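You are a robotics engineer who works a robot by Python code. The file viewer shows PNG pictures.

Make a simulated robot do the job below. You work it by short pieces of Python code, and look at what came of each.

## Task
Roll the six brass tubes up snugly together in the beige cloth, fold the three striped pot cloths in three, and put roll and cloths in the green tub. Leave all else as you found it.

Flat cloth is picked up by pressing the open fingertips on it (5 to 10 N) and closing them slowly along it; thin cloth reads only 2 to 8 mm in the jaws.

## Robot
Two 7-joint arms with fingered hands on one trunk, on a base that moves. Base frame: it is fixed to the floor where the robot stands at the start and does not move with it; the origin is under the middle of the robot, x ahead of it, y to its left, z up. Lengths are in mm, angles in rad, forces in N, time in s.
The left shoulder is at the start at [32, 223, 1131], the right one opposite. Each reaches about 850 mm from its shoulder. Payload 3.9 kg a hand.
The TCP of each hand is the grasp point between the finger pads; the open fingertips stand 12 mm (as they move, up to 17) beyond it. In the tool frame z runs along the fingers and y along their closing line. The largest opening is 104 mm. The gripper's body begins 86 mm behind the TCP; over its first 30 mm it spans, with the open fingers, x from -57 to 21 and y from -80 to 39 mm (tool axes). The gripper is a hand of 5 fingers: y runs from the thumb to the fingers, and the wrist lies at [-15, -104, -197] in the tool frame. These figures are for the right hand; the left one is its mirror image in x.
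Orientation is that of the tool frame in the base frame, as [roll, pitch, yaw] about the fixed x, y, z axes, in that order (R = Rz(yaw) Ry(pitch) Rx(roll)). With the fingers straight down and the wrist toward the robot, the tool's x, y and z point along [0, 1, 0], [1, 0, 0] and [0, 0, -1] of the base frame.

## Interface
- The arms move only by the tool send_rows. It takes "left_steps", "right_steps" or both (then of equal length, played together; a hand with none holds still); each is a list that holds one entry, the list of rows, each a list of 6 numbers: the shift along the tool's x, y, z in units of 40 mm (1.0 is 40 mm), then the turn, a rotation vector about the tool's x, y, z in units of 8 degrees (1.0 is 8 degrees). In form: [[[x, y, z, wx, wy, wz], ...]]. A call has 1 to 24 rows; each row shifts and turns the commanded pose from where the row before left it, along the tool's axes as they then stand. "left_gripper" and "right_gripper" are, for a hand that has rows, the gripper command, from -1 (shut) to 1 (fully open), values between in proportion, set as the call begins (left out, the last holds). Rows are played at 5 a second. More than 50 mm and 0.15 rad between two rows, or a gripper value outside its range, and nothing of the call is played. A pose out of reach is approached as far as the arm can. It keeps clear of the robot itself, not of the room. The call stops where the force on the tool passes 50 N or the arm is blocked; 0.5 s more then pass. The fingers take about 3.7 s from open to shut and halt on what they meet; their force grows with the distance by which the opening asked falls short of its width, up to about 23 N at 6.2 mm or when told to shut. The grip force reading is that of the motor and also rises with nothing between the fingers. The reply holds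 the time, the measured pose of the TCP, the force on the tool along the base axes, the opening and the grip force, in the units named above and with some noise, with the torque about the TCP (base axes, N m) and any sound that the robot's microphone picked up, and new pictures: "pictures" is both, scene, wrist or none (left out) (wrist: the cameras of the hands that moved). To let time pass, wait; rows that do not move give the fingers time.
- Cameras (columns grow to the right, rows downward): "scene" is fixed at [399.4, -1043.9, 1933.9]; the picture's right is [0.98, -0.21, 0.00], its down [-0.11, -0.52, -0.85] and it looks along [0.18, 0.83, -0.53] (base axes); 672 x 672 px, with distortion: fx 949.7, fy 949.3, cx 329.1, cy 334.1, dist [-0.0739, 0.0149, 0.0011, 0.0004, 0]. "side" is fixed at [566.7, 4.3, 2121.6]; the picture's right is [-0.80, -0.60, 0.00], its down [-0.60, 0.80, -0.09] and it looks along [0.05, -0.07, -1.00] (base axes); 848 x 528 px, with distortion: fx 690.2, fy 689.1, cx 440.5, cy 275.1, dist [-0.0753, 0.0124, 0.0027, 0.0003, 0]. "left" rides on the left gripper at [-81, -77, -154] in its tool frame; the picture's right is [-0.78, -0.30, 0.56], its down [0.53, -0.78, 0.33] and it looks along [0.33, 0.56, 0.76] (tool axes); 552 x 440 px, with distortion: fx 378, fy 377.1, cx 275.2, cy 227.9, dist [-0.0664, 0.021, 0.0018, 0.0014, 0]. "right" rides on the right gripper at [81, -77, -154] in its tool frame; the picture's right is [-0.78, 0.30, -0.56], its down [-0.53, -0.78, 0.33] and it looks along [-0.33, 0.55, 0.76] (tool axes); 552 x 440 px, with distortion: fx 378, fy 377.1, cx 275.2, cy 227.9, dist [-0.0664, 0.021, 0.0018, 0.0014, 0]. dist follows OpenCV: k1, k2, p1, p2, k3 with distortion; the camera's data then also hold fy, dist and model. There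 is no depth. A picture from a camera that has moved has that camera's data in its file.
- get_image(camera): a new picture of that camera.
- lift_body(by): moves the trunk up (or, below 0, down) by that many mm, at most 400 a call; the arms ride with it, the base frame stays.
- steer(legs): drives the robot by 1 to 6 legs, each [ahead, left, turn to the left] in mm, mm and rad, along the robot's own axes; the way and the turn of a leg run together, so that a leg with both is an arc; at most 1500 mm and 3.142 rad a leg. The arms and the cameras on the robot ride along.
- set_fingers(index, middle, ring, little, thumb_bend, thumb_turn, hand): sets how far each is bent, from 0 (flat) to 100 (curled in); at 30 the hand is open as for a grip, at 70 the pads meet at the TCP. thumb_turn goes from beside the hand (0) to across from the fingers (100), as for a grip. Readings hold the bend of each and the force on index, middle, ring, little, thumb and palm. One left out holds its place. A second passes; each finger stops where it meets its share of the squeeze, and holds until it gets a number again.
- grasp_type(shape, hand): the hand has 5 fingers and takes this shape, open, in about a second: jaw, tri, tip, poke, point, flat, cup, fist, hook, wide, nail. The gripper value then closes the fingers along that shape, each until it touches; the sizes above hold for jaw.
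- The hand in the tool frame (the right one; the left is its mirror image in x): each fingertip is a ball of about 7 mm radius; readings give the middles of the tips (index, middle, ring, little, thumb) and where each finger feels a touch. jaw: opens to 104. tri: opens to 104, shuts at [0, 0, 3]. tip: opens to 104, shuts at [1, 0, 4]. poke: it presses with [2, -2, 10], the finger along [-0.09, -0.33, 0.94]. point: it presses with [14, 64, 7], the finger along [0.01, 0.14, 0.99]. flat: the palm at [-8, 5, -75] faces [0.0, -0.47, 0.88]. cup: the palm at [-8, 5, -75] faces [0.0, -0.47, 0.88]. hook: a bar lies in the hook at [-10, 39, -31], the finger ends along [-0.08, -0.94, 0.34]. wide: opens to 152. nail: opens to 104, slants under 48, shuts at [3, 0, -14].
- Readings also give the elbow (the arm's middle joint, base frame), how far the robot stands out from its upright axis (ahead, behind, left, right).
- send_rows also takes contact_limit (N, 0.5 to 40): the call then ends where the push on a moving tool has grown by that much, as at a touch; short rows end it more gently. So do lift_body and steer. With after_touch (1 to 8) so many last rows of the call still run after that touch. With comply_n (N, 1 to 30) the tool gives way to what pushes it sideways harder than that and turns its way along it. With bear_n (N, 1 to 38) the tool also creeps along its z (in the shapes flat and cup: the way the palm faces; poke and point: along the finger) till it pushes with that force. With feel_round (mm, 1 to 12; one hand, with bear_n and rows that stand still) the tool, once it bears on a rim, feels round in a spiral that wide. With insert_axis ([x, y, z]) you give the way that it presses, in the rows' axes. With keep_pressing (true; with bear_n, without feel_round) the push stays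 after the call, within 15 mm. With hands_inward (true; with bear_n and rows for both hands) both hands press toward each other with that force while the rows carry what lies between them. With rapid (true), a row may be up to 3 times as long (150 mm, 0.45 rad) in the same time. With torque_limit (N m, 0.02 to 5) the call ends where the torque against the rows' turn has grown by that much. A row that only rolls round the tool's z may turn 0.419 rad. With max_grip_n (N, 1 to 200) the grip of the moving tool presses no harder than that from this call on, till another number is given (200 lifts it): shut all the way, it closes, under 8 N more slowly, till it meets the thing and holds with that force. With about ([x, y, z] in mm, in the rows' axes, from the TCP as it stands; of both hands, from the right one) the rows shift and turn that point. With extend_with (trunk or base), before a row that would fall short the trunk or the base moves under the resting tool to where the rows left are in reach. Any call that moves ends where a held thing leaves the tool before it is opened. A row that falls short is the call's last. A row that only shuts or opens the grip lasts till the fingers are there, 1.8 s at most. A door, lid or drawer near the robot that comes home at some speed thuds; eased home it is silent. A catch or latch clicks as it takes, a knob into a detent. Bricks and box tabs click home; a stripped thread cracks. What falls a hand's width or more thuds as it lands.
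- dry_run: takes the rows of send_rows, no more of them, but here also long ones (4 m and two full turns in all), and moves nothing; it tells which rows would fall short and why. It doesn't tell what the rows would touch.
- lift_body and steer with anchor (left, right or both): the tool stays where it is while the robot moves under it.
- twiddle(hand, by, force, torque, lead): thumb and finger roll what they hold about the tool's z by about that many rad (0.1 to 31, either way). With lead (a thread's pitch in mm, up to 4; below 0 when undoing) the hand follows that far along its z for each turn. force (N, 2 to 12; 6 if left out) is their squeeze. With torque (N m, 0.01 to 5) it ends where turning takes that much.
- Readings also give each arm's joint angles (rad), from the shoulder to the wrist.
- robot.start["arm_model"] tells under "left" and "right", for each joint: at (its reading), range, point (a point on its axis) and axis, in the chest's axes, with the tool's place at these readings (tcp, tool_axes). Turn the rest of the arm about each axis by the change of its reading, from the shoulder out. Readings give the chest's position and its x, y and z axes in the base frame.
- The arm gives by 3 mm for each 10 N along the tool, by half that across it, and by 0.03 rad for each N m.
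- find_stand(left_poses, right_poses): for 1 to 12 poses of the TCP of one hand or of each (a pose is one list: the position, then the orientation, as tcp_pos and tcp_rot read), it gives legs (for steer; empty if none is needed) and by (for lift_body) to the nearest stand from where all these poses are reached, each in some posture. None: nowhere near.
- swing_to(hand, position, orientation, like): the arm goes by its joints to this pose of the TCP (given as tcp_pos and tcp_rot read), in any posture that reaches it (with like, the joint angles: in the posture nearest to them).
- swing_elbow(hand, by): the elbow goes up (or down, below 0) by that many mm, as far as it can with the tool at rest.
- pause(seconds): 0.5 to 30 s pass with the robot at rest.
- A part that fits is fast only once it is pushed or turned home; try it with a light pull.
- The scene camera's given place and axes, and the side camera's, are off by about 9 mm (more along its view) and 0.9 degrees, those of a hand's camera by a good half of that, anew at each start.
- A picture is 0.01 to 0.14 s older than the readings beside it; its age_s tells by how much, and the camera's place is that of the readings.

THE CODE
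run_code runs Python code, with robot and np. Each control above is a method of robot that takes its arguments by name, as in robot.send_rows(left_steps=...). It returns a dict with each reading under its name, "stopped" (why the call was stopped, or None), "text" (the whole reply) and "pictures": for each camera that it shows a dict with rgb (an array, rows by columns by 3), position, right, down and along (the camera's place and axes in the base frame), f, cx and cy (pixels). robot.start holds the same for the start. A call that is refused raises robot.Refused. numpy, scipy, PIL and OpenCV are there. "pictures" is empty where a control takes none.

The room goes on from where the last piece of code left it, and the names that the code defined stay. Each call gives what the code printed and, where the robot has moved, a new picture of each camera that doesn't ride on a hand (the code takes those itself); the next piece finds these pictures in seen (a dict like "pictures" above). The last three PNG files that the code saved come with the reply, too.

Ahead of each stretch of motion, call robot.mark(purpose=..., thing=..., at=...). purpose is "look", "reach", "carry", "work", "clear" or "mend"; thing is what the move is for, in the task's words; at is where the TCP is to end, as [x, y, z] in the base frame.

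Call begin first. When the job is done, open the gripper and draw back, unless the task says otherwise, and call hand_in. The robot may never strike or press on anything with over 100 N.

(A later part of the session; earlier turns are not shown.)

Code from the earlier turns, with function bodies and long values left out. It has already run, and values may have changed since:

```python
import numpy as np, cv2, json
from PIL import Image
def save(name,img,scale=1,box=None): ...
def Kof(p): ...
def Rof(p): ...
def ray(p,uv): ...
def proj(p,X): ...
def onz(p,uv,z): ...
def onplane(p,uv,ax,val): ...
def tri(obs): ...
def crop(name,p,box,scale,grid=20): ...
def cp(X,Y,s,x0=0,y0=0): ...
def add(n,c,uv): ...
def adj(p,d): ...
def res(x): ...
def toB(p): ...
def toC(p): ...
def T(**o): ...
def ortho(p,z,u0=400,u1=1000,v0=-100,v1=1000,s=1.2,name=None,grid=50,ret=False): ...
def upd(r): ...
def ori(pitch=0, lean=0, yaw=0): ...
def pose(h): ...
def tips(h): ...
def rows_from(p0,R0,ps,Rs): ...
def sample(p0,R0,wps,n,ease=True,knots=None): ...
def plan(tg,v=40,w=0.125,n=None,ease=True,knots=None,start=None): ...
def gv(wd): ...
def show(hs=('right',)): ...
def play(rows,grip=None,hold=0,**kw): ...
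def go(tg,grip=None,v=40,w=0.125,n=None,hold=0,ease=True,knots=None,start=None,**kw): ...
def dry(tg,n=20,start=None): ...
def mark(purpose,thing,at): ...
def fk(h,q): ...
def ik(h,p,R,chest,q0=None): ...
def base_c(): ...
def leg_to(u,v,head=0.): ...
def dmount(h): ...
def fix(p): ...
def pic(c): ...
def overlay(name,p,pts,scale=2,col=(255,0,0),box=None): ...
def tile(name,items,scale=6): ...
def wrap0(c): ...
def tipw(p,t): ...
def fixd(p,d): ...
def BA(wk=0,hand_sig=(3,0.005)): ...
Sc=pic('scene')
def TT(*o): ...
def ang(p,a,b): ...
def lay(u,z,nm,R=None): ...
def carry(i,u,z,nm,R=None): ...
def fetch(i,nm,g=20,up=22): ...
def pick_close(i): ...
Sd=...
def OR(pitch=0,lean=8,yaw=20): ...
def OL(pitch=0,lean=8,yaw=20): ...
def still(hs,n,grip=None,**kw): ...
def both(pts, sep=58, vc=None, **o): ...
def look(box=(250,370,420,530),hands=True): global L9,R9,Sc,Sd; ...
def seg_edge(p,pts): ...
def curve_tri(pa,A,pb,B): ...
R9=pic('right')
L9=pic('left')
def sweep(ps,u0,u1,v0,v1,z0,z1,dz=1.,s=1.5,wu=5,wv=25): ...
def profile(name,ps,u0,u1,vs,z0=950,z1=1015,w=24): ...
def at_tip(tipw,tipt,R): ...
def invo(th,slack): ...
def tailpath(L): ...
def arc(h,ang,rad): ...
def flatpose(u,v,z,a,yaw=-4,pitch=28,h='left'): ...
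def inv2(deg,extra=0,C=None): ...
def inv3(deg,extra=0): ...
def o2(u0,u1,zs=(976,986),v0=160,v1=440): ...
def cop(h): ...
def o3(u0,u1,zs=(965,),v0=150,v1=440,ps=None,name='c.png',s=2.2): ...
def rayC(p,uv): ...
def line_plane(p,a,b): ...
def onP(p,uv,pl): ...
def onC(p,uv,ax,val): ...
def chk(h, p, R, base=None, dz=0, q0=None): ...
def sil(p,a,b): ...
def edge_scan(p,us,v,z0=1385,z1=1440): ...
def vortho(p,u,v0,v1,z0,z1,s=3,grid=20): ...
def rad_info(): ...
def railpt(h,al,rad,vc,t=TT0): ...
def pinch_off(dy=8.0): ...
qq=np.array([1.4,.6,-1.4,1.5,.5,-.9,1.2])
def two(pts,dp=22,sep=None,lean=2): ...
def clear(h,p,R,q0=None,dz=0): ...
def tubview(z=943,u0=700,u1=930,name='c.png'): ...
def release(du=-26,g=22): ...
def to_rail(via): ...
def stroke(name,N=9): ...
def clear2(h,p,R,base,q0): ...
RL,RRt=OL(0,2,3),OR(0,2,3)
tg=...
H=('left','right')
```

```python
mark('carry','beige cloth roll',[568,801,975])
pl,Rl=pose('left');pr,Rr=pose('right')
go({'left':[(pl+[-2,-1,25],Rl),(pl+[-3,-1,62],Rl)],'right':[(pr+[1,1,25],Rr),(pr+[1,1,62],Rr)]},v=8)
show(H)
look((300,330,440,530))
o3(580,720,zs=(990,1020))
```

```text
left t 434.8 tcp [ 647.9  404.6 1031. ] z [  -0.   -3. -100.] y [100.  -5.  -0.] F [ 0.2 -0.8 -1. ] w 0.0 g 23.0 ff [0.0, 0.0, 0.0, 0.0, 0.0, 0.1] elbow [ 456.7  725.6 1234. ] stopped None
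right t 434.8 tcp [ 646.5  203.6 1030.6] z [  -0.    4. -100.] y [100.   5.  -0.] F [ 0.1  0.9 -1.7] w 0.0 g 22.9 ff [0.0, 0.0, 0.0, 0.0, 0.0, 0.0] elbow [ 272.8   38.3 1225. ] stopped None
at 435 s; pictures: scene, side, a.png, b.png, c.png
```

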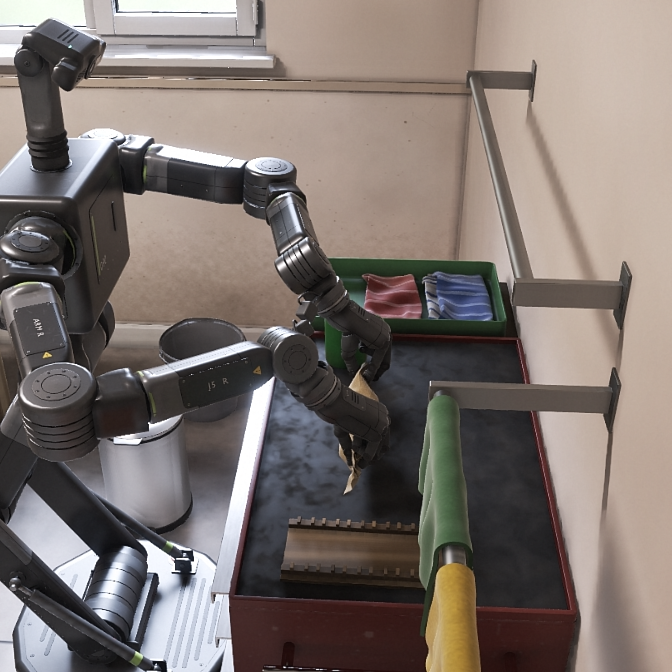

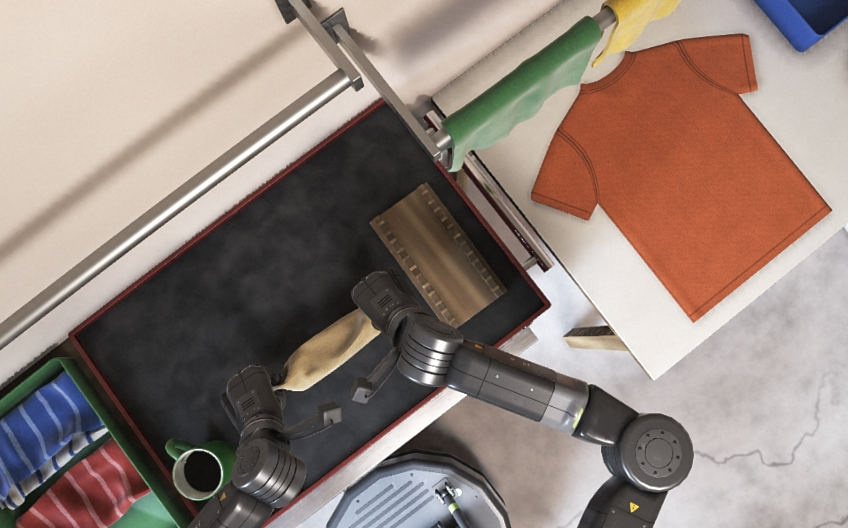

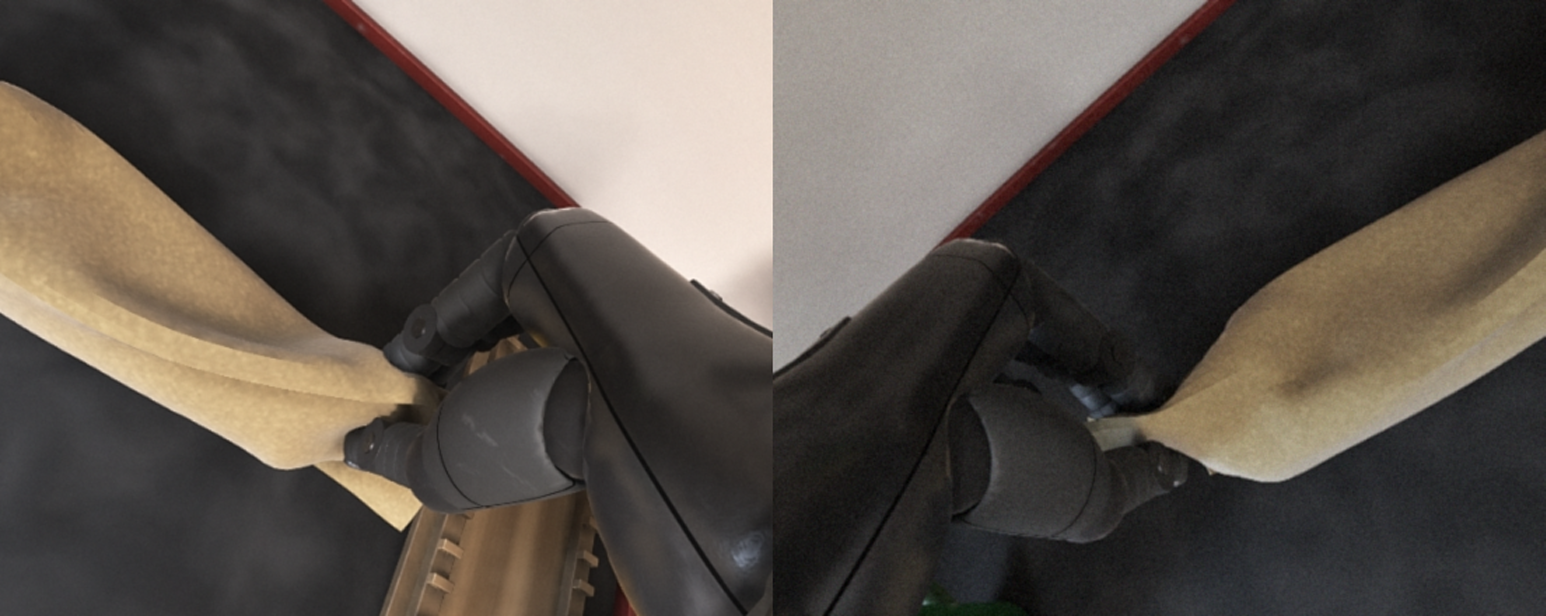

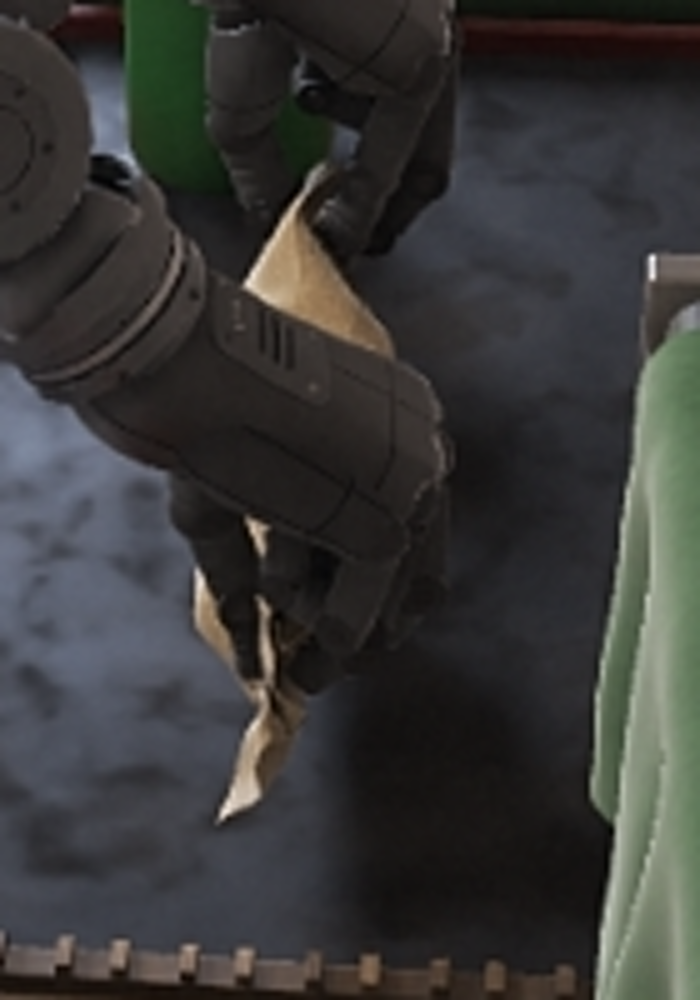

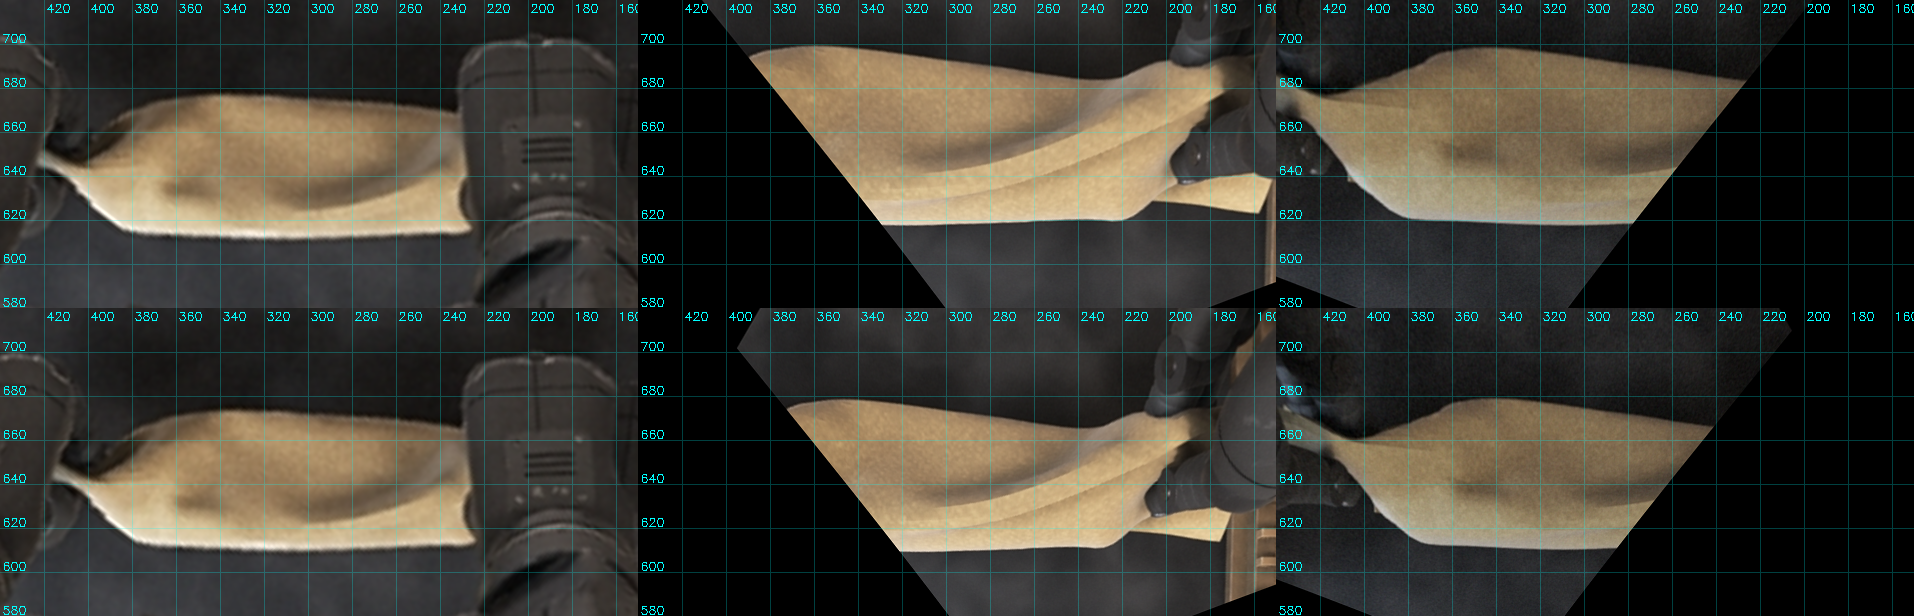

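```python
def rp(pts,pitch=0):
    return {'right':[([u,v-s,z],OR(pitch,2,3)) for u,v,z,s in pts],'left':[([u+1,v+s,z],OL(pitch,2,3)) for u,v,z,s in pts]}
tg=rp([(644,330,1105,100),(638,450,1145,99.5),(628,690,1145,99),(620,795,1110,98),(616,812,1050,97.5)])
dry(tg,n=24)
print([clear2('right',*w,None,qq)[3] for w in tg['right']],[clear2('left',*w,None,qq)[3] for w in tg['left']])
```

```text
every row is in reach
left fingertips at the last pose, as now bent (base frame): [[836.0, 700.0, 1044.0], [842.0, 718.0, 1044.0], [843.0, 737.0, 1113.0], [845.0, 749.0, 1117.0], [828.0, 714.0, 1044.0]]
right fingertips at the last pose, as now bent (base frame): [[789.0, 530.0, 1045.0], [786.0, 513.0, 1045.0], [776.0, 496.0, 1114.0], [772.0, 485.0, 1118.0], [773.0, 524.0, 1045.0]]
[342, 263, 179, 161, 123] [173, 179, 248, 311, 305]
at 435 s; pictures: scene, side
```

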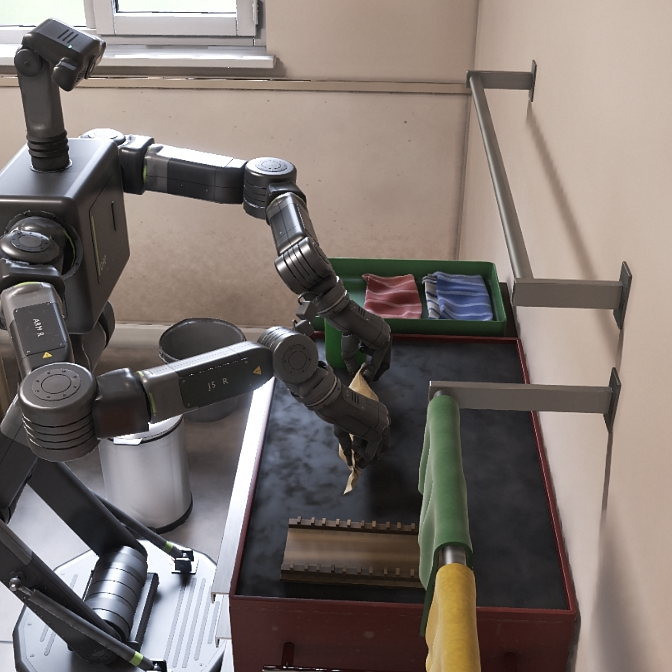

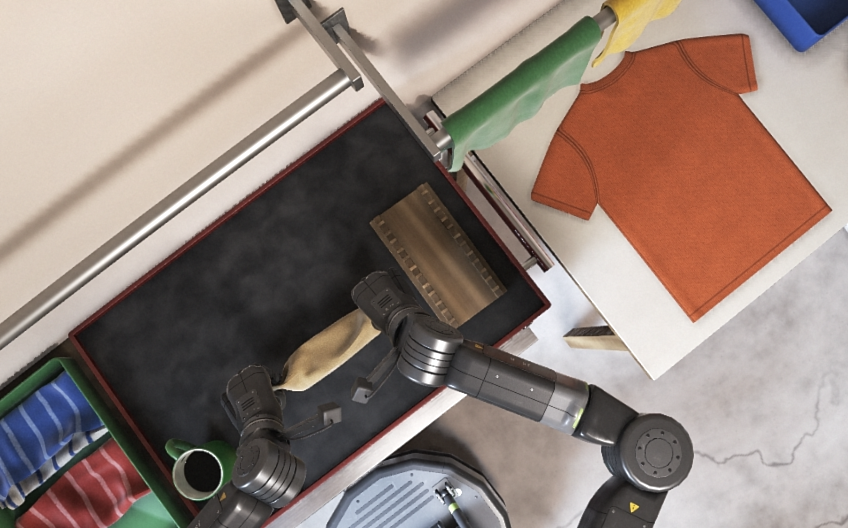

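```python
go(tg,v=27)
show(H)
look((290,190,450,380))
def tv2(z,u0=520,u1=700,name='c.png'):
    row=[]
    for p in (Sc,R9,L9):
        ortho(p,z,u0,u1,660,950,s=2.2,name=name,grid=20);row.append(np.array(Image.open(name)))
    return np.hstack(row)
Image.fromarray(np.vstack([tv2(990),tv2(1035)])).save('c.png')
```

```text
left t 443.3 tcp [ 615.   910.1 1047.9] z [  -1.   -4. -100.] y [100.  -5.  -0.] F [ 0.6 -0.2 -0.9] w 0.0 g 22.9 ff [0.1, 0.1, 0.0, 0.0, 0.1, 0.0] elbow [ 248.2 1086.7 1241. ] stopped None
right t 443.3 tcp [ 615.7  714.5 1049.6] z [  -1.    3. -100.] y [100.   5.  -0.] F [ 0.1  0.4 -1.4] w 0.0 g 22.8 ff [0.0, 0.1, 0.0, 0.0, 0.0, 0.0] elbow [ 457.6  386.2 1245. ] stopped None
at 444 s; pictures: scene, side, a.png, b.png, c.png
```

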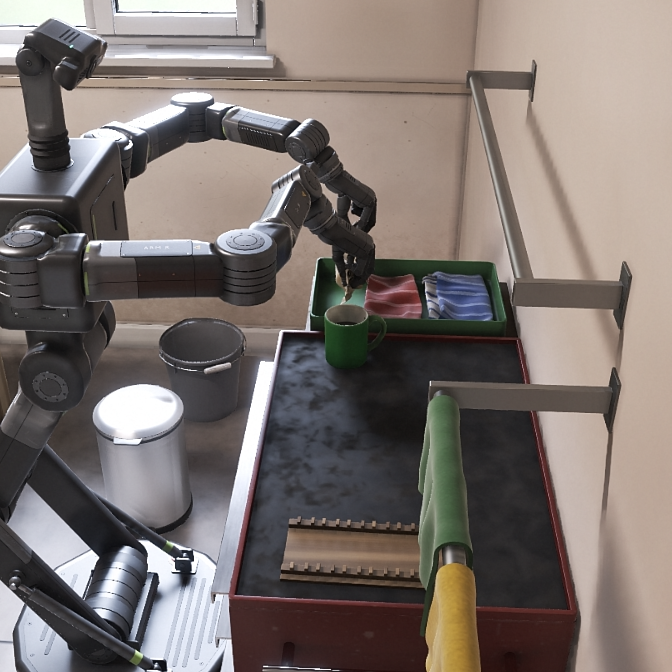

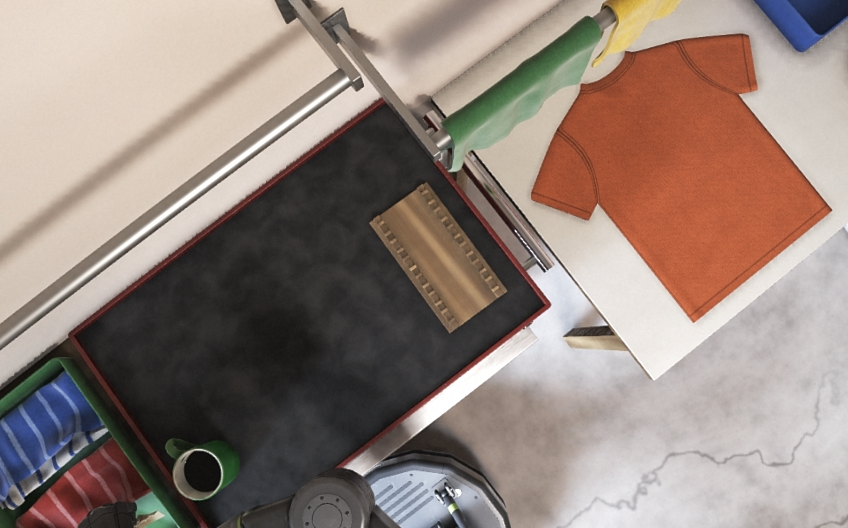

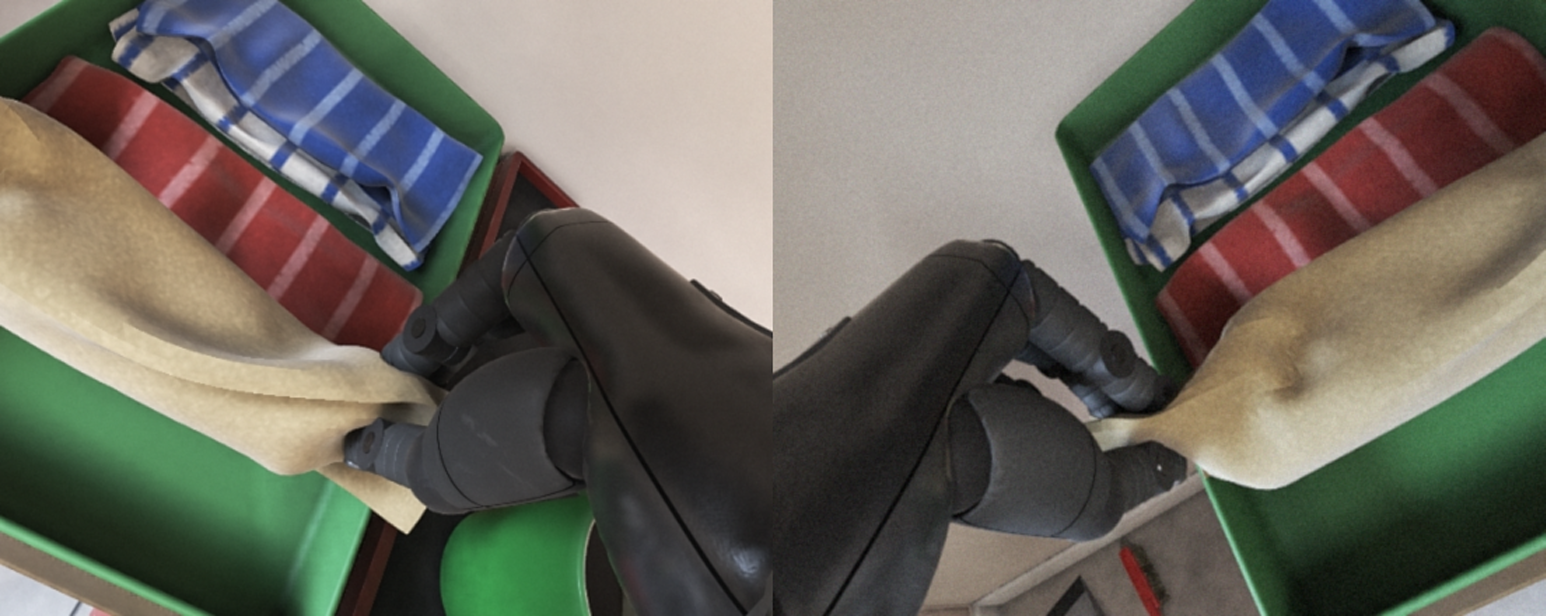

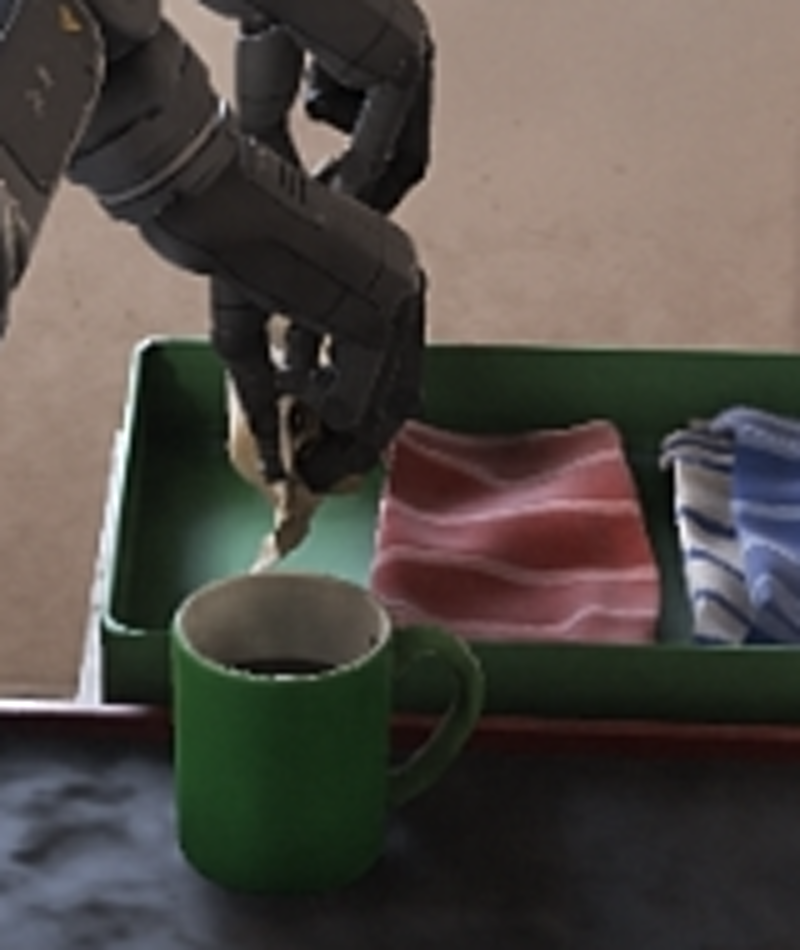

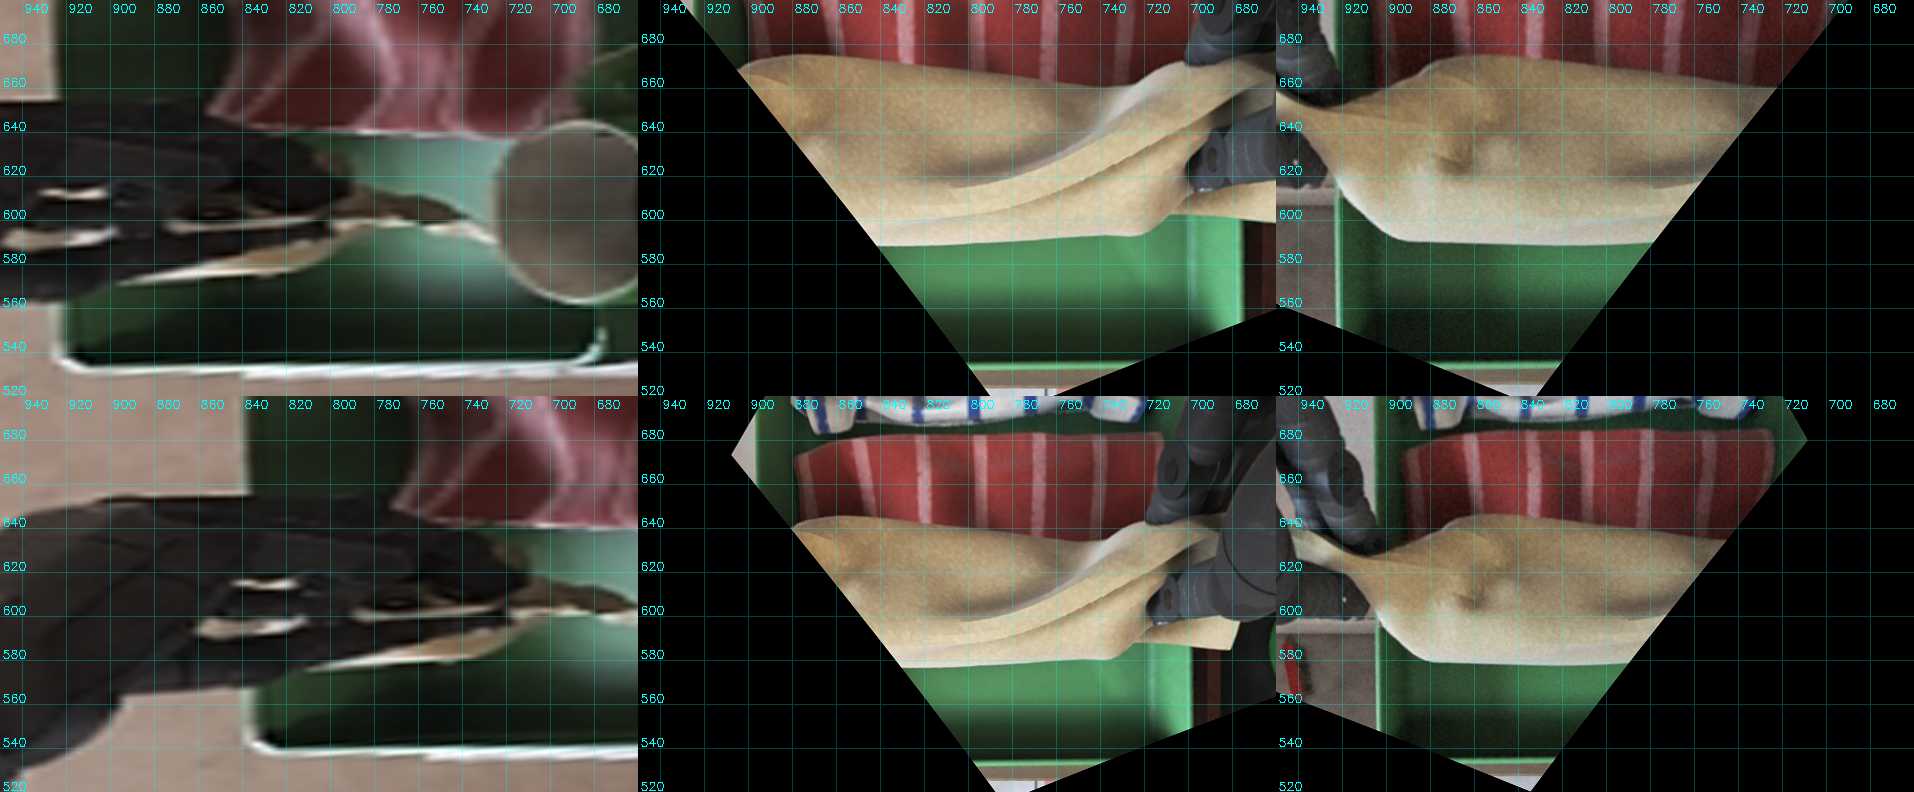

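```python
tg=rp([(609,818,1029,97.5),(604,818,1015,97.5),(598,801,1006,97.5),(590,800,991,97.5),(578,800,977,97.5),(574,800,970,97.5)])
go(tg,v=8)
show(H)
look((290,210,450,380))
Image.fromarray(np.vstack([tv2(945),tv2(965)])).save('c.png')
```

```text
left t 449.8 tcp [576.  897.6 970.1] z [   0.   -3. -100.] y [100.  -5.   1.] F [ 0.4  0.  -0.3] w 0.0 g 22.9 ff [0.0, 0.0, 0.0, 0.1, 0.0, 0.0] elbow [ 227.9 1092.4 1227. ] stopped None
right t 449.8 tcp [573.9 702.  970. ] z [  -0.    3. -100.] y [100.   6.  -0.] F [ 0.   0.3 -0.5] w 0.0 g 22.8 ff [0.1, 0.0, 0.0, 0.1, 0.0, 0.0] elbow [ 452.7  370.3 1190. ] stopped None
at 450 s; pictures: scene, side, a.png, b.png, c.png
```

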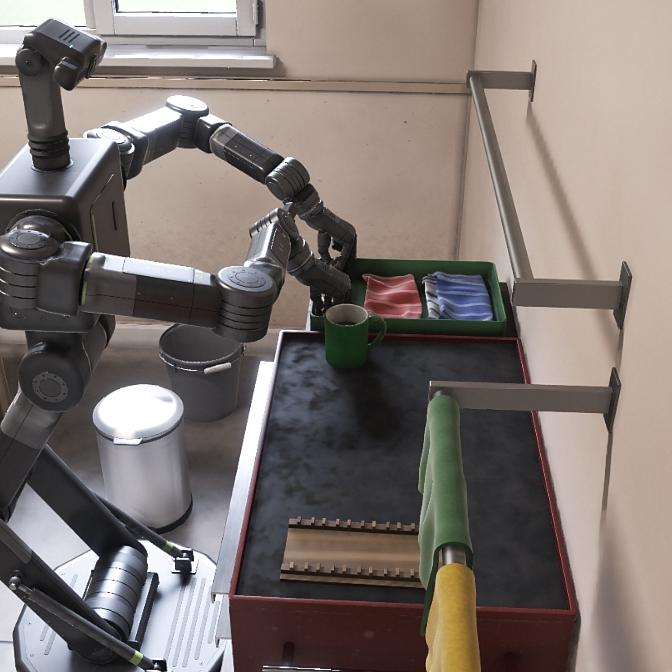

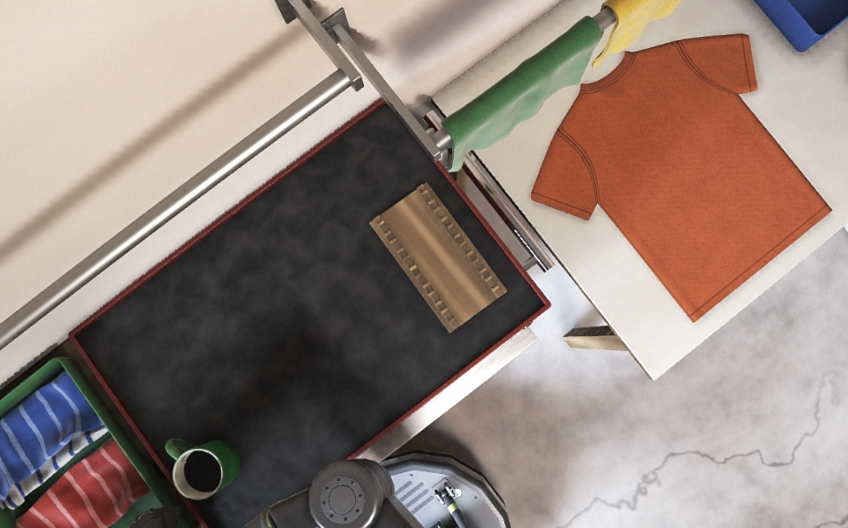

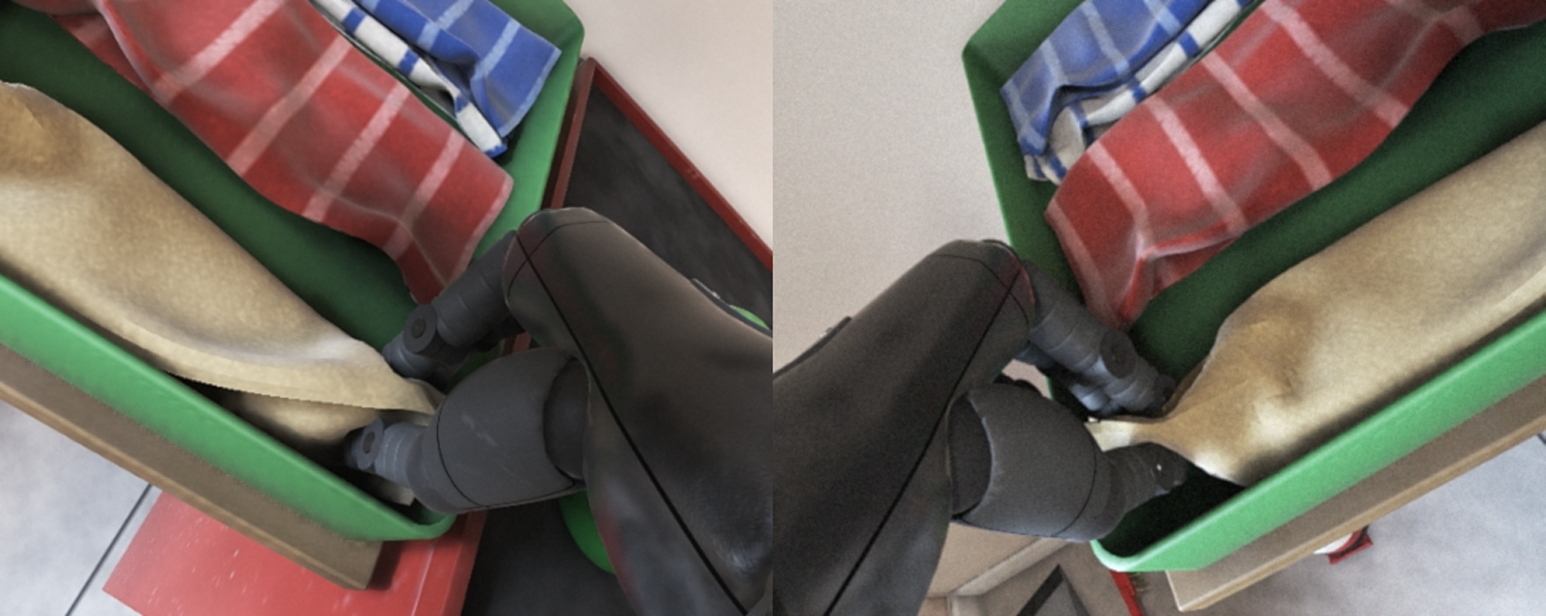

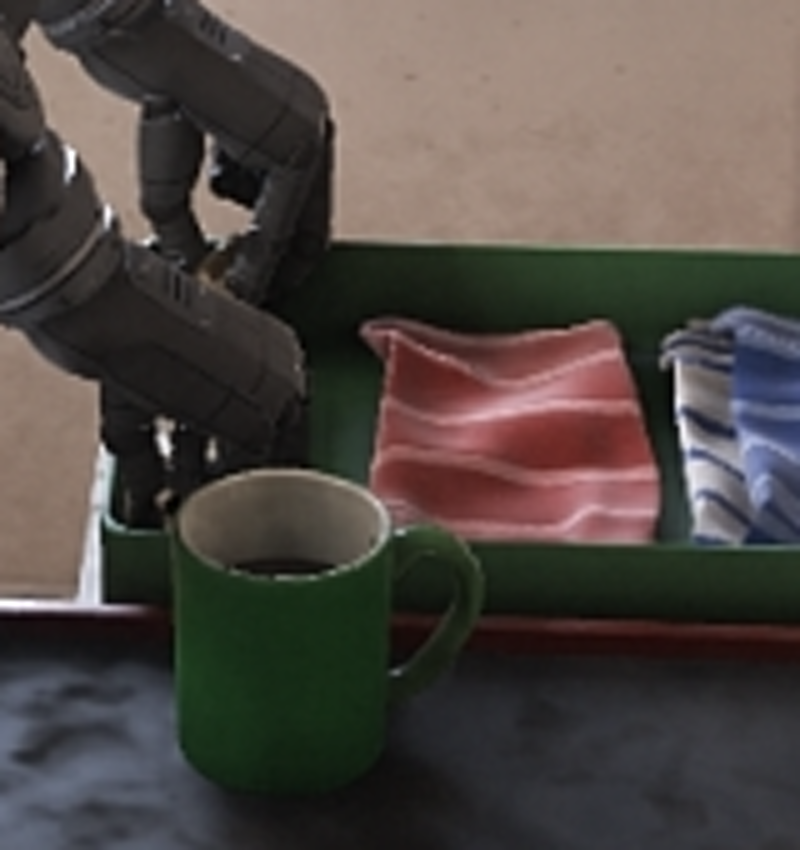

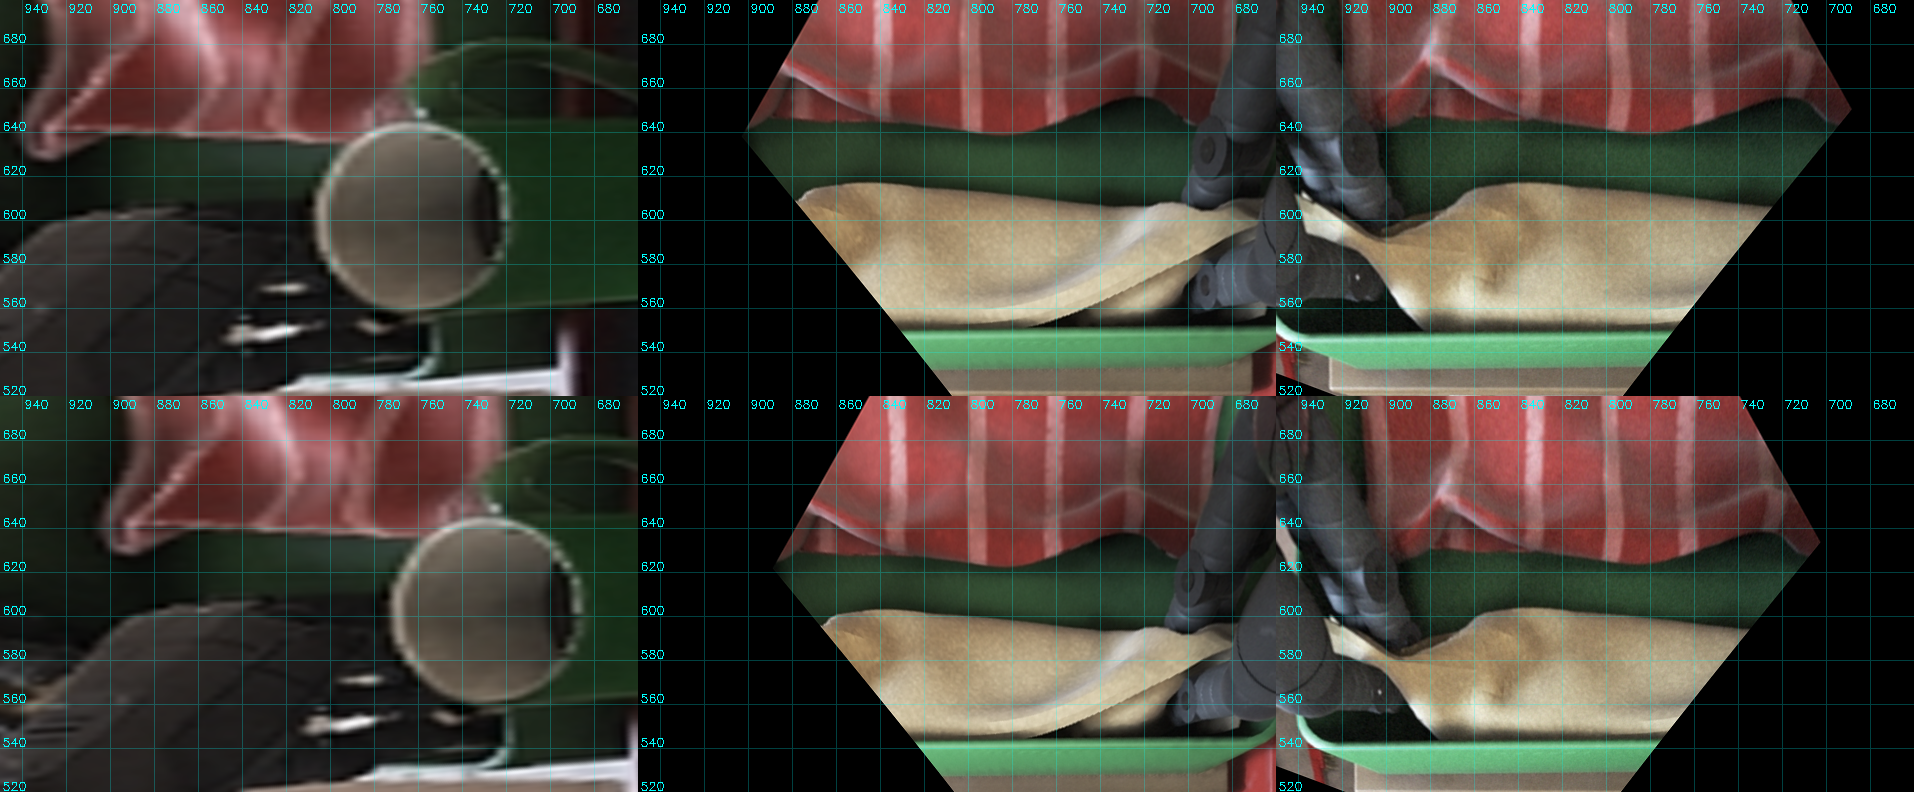

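```python
pl,Rl=pose('left');pr,Rr=pose('right')
go({'left':[(pl+[-3,0,-6],Rl)],'right':[(pr+[-2,0,-6],Rr)]},n=3,contact_limit=3.5)
show(H)
mark('clear','beige cloth roll',[585,800,1060])
pl,Rl=pose('left');pr,Rr=pose('right')
tg={'left':[(pl+[1,0,1],Rl),(pl+[4,0,5],Rl),(pl+[5,0,45],Rl),(pl+[12,0,100],Rl)],'right':[(pr+[1,0,1],Rr),(pr+[4,0,5],Rr),(pr+[5,0,45],Rr),(pr+[12,0,100],Rr)]}
go(tg,grip={'left':26,'right':26},n=12,ease=False,knots=[0,.25,.45,.78,1])
show(H)
look((290,210,450,380))
Image.fromarray(np.vstack([tv2(945),tv2(965)])).save('c.png')
```

```text
left t 452.9 tcp [573.2 897.3 963.3] z [   0.   -3. -100.] y [100.  -5.   1.] F [0.4 0.4 0.6] w 0.0 g 22.5 ff [0.0, 0.0, 0.0, 0.1, 0.0, 0.0] elbow [ 226.7 1093.1 1226. ] stopped None
right t 452.9 tcp [571.8 702.6 963.2] z [  -0.    3. -100.] y [100.   6.  -0.] F [-0.   0.1 -0.1] w 0.0 g 22.8 ff [0.0, 0.0, 0.2, 0.0, 0.0, 0.0] elbow [ 448.6  370.2 1173. ] stopped None
left t 456.4 tcp [ 585.1  897.  1063.5] z [   0.   -3. -100.] y [100.  -5.   1.] F [0.6 0.3 0.5] w 26.2 g 0.1 ff [0.0, 0.0, 0.1, 0.0, 0.0, 0.1] elbow [ 229.8 1093.  1249. ] stopped None
right t 456.4 tcp [ 583.2  701.6 1062.8] z [  -1.    3. -100.] y [100.   6.  -0.] F [0.  0.3 0. ] w 26.2 g 0.0 ff [0.0, 0.0, 0.0, 0.0, 0.0, 0.1] elbow [ 459.  370. 1241.] stopped None
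at 456 s; pictures: scene, side, a.png, b.png, c.png
```

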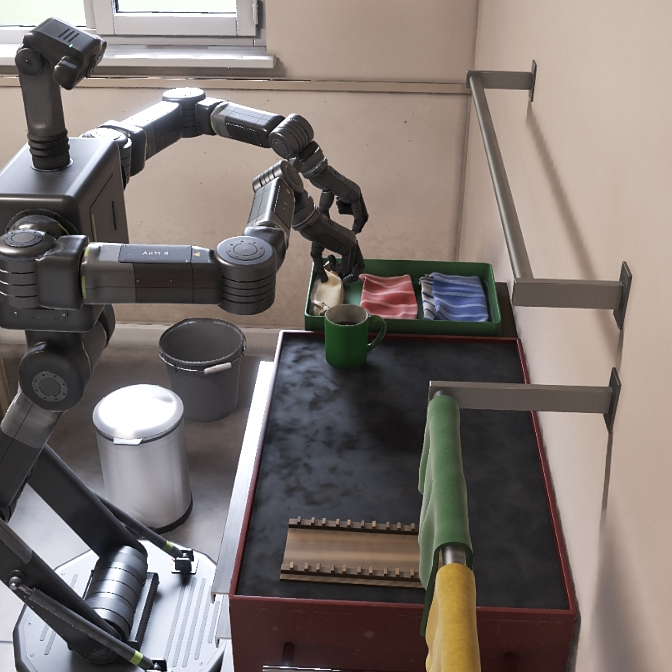

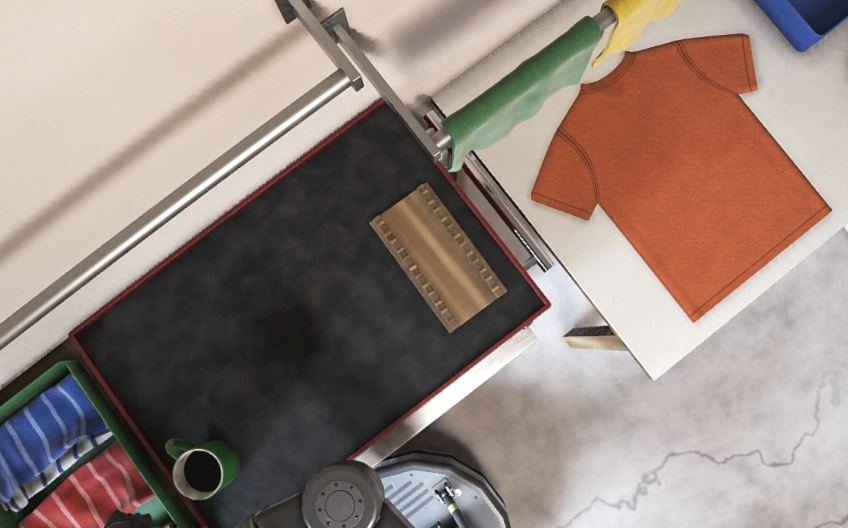

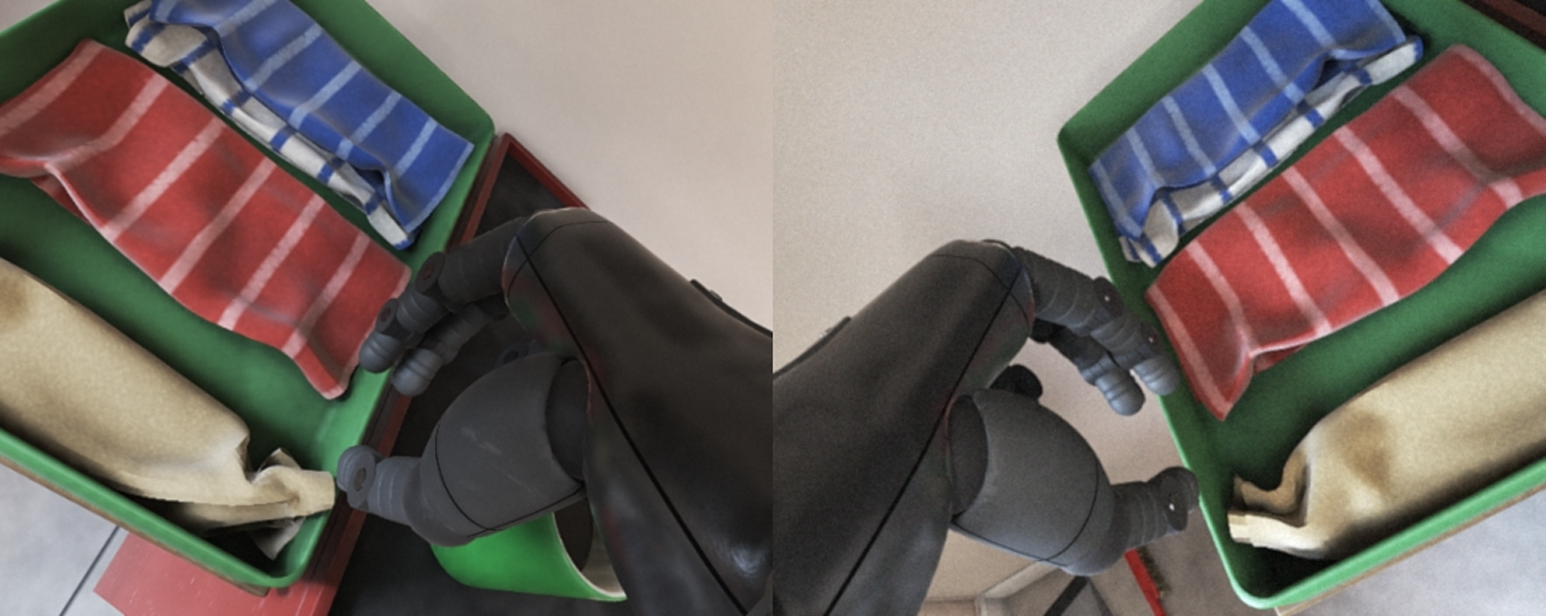

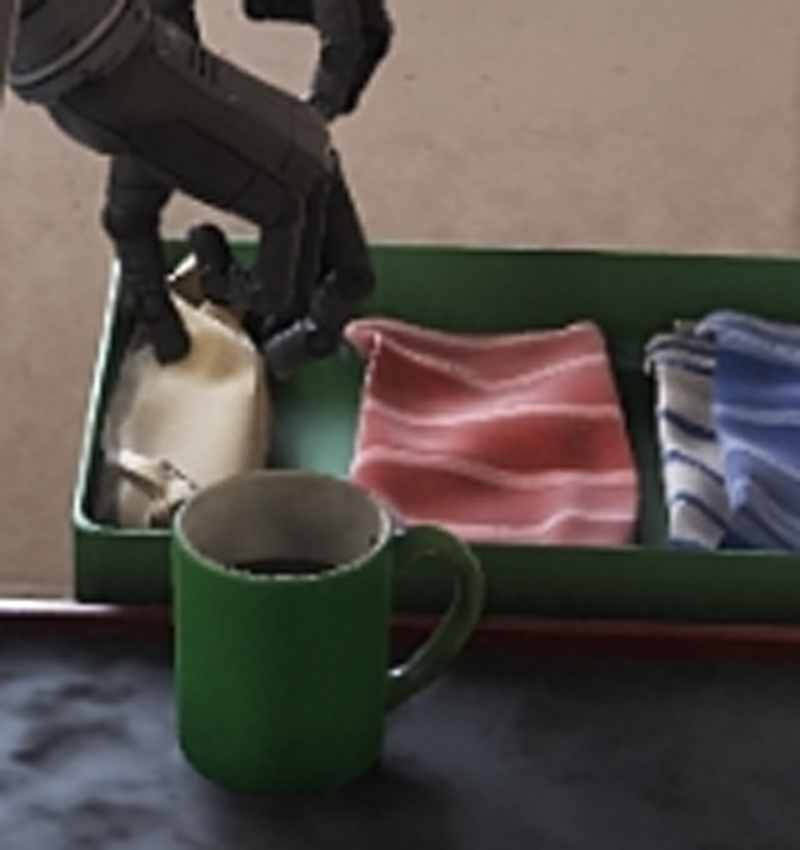

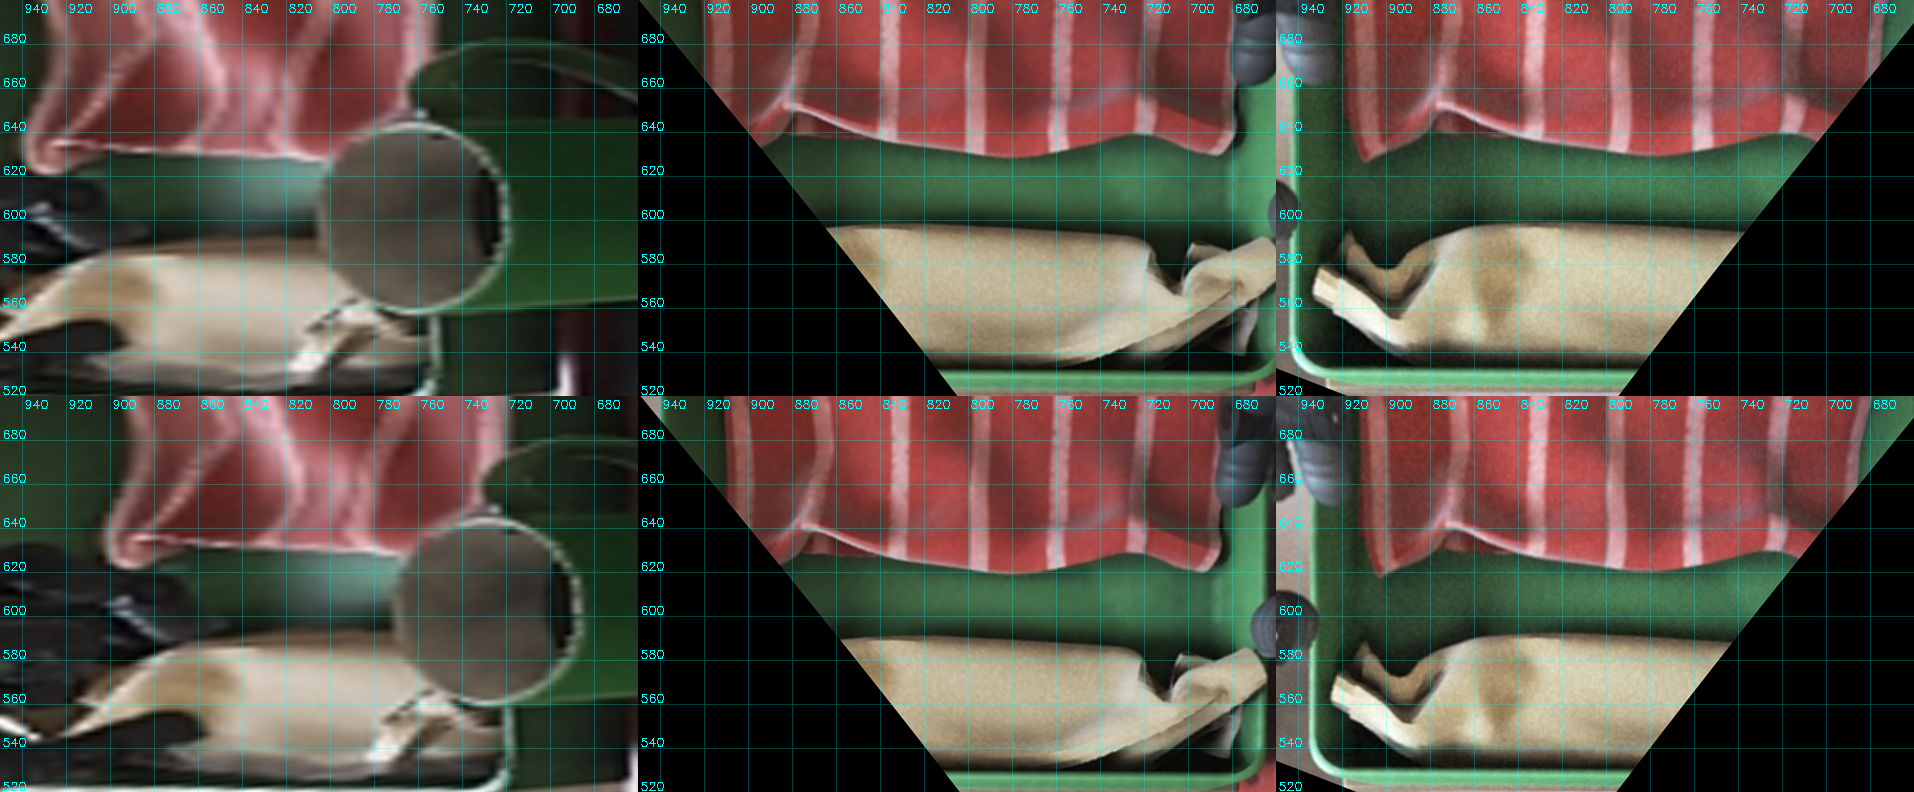

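```python
def hmap(ps,u0,u1,v0,v1,name,s=1.5,wu=9,wv=22):
    zs,sc=sweep(ps,u0,u1,v0,v1,936,992,dz=1.5,s=s,wu=wu,wv=wv)
    z=zs[sc.argmax(0)];c=sc.max(0)
    im=cv2.applyColorMap((np.clip((z-936)/56,0,1)*255).astype(np.uint8),cv2.COLORMAP_TURBO)[:,:,::-1].copy()
    im[c<np.percentile(c,25)]//=3
    im=cv2.resize(im,None,fx=2.4,fy=2.4,interpolation=cv2.INTER_NEAREST);k=s*2.4
    for u in range(int(u0)+10,int(u1),20):
        for v in range(int(v0)+10,int(v1),20):
            cv2.putText(im,'%d'%(z[int((u1-u)*s),int((v1-v)*s)]-939),(int((v1-v)*k)-8,int((u1-u)*k)+4),0,.45,(255,255,255),1)
        cv2.putText(im,str(u),(0,int((u1-u)*k)+16),0,.35,(0,0,0),1)
    for v in range(int(v0)+10,int(v1),20): cv2.putText(im,str(v),(int((v1-v)*k)-10,10),0,.35,(0,0,0),1)
    Image.fromarray(im).save(name);return z
z=hmap([R9,L9,Sc,Sd],610,900,670,930,'a.png')
row=[]
for p in (Sd,Sc,R9,L9):
    ortho(p,962,600,910,660,940,s=1.7,name='c.png',grid=20);row.append(np.array(Image.open('c.png')))
Image.fromarray(np.hstack(row)).save('c.png')
crop('b.png',Sc,(295,255,505,335),9,grid=10)
```

```text
at 456 s; pictures: a.png, c.png, b.png
```

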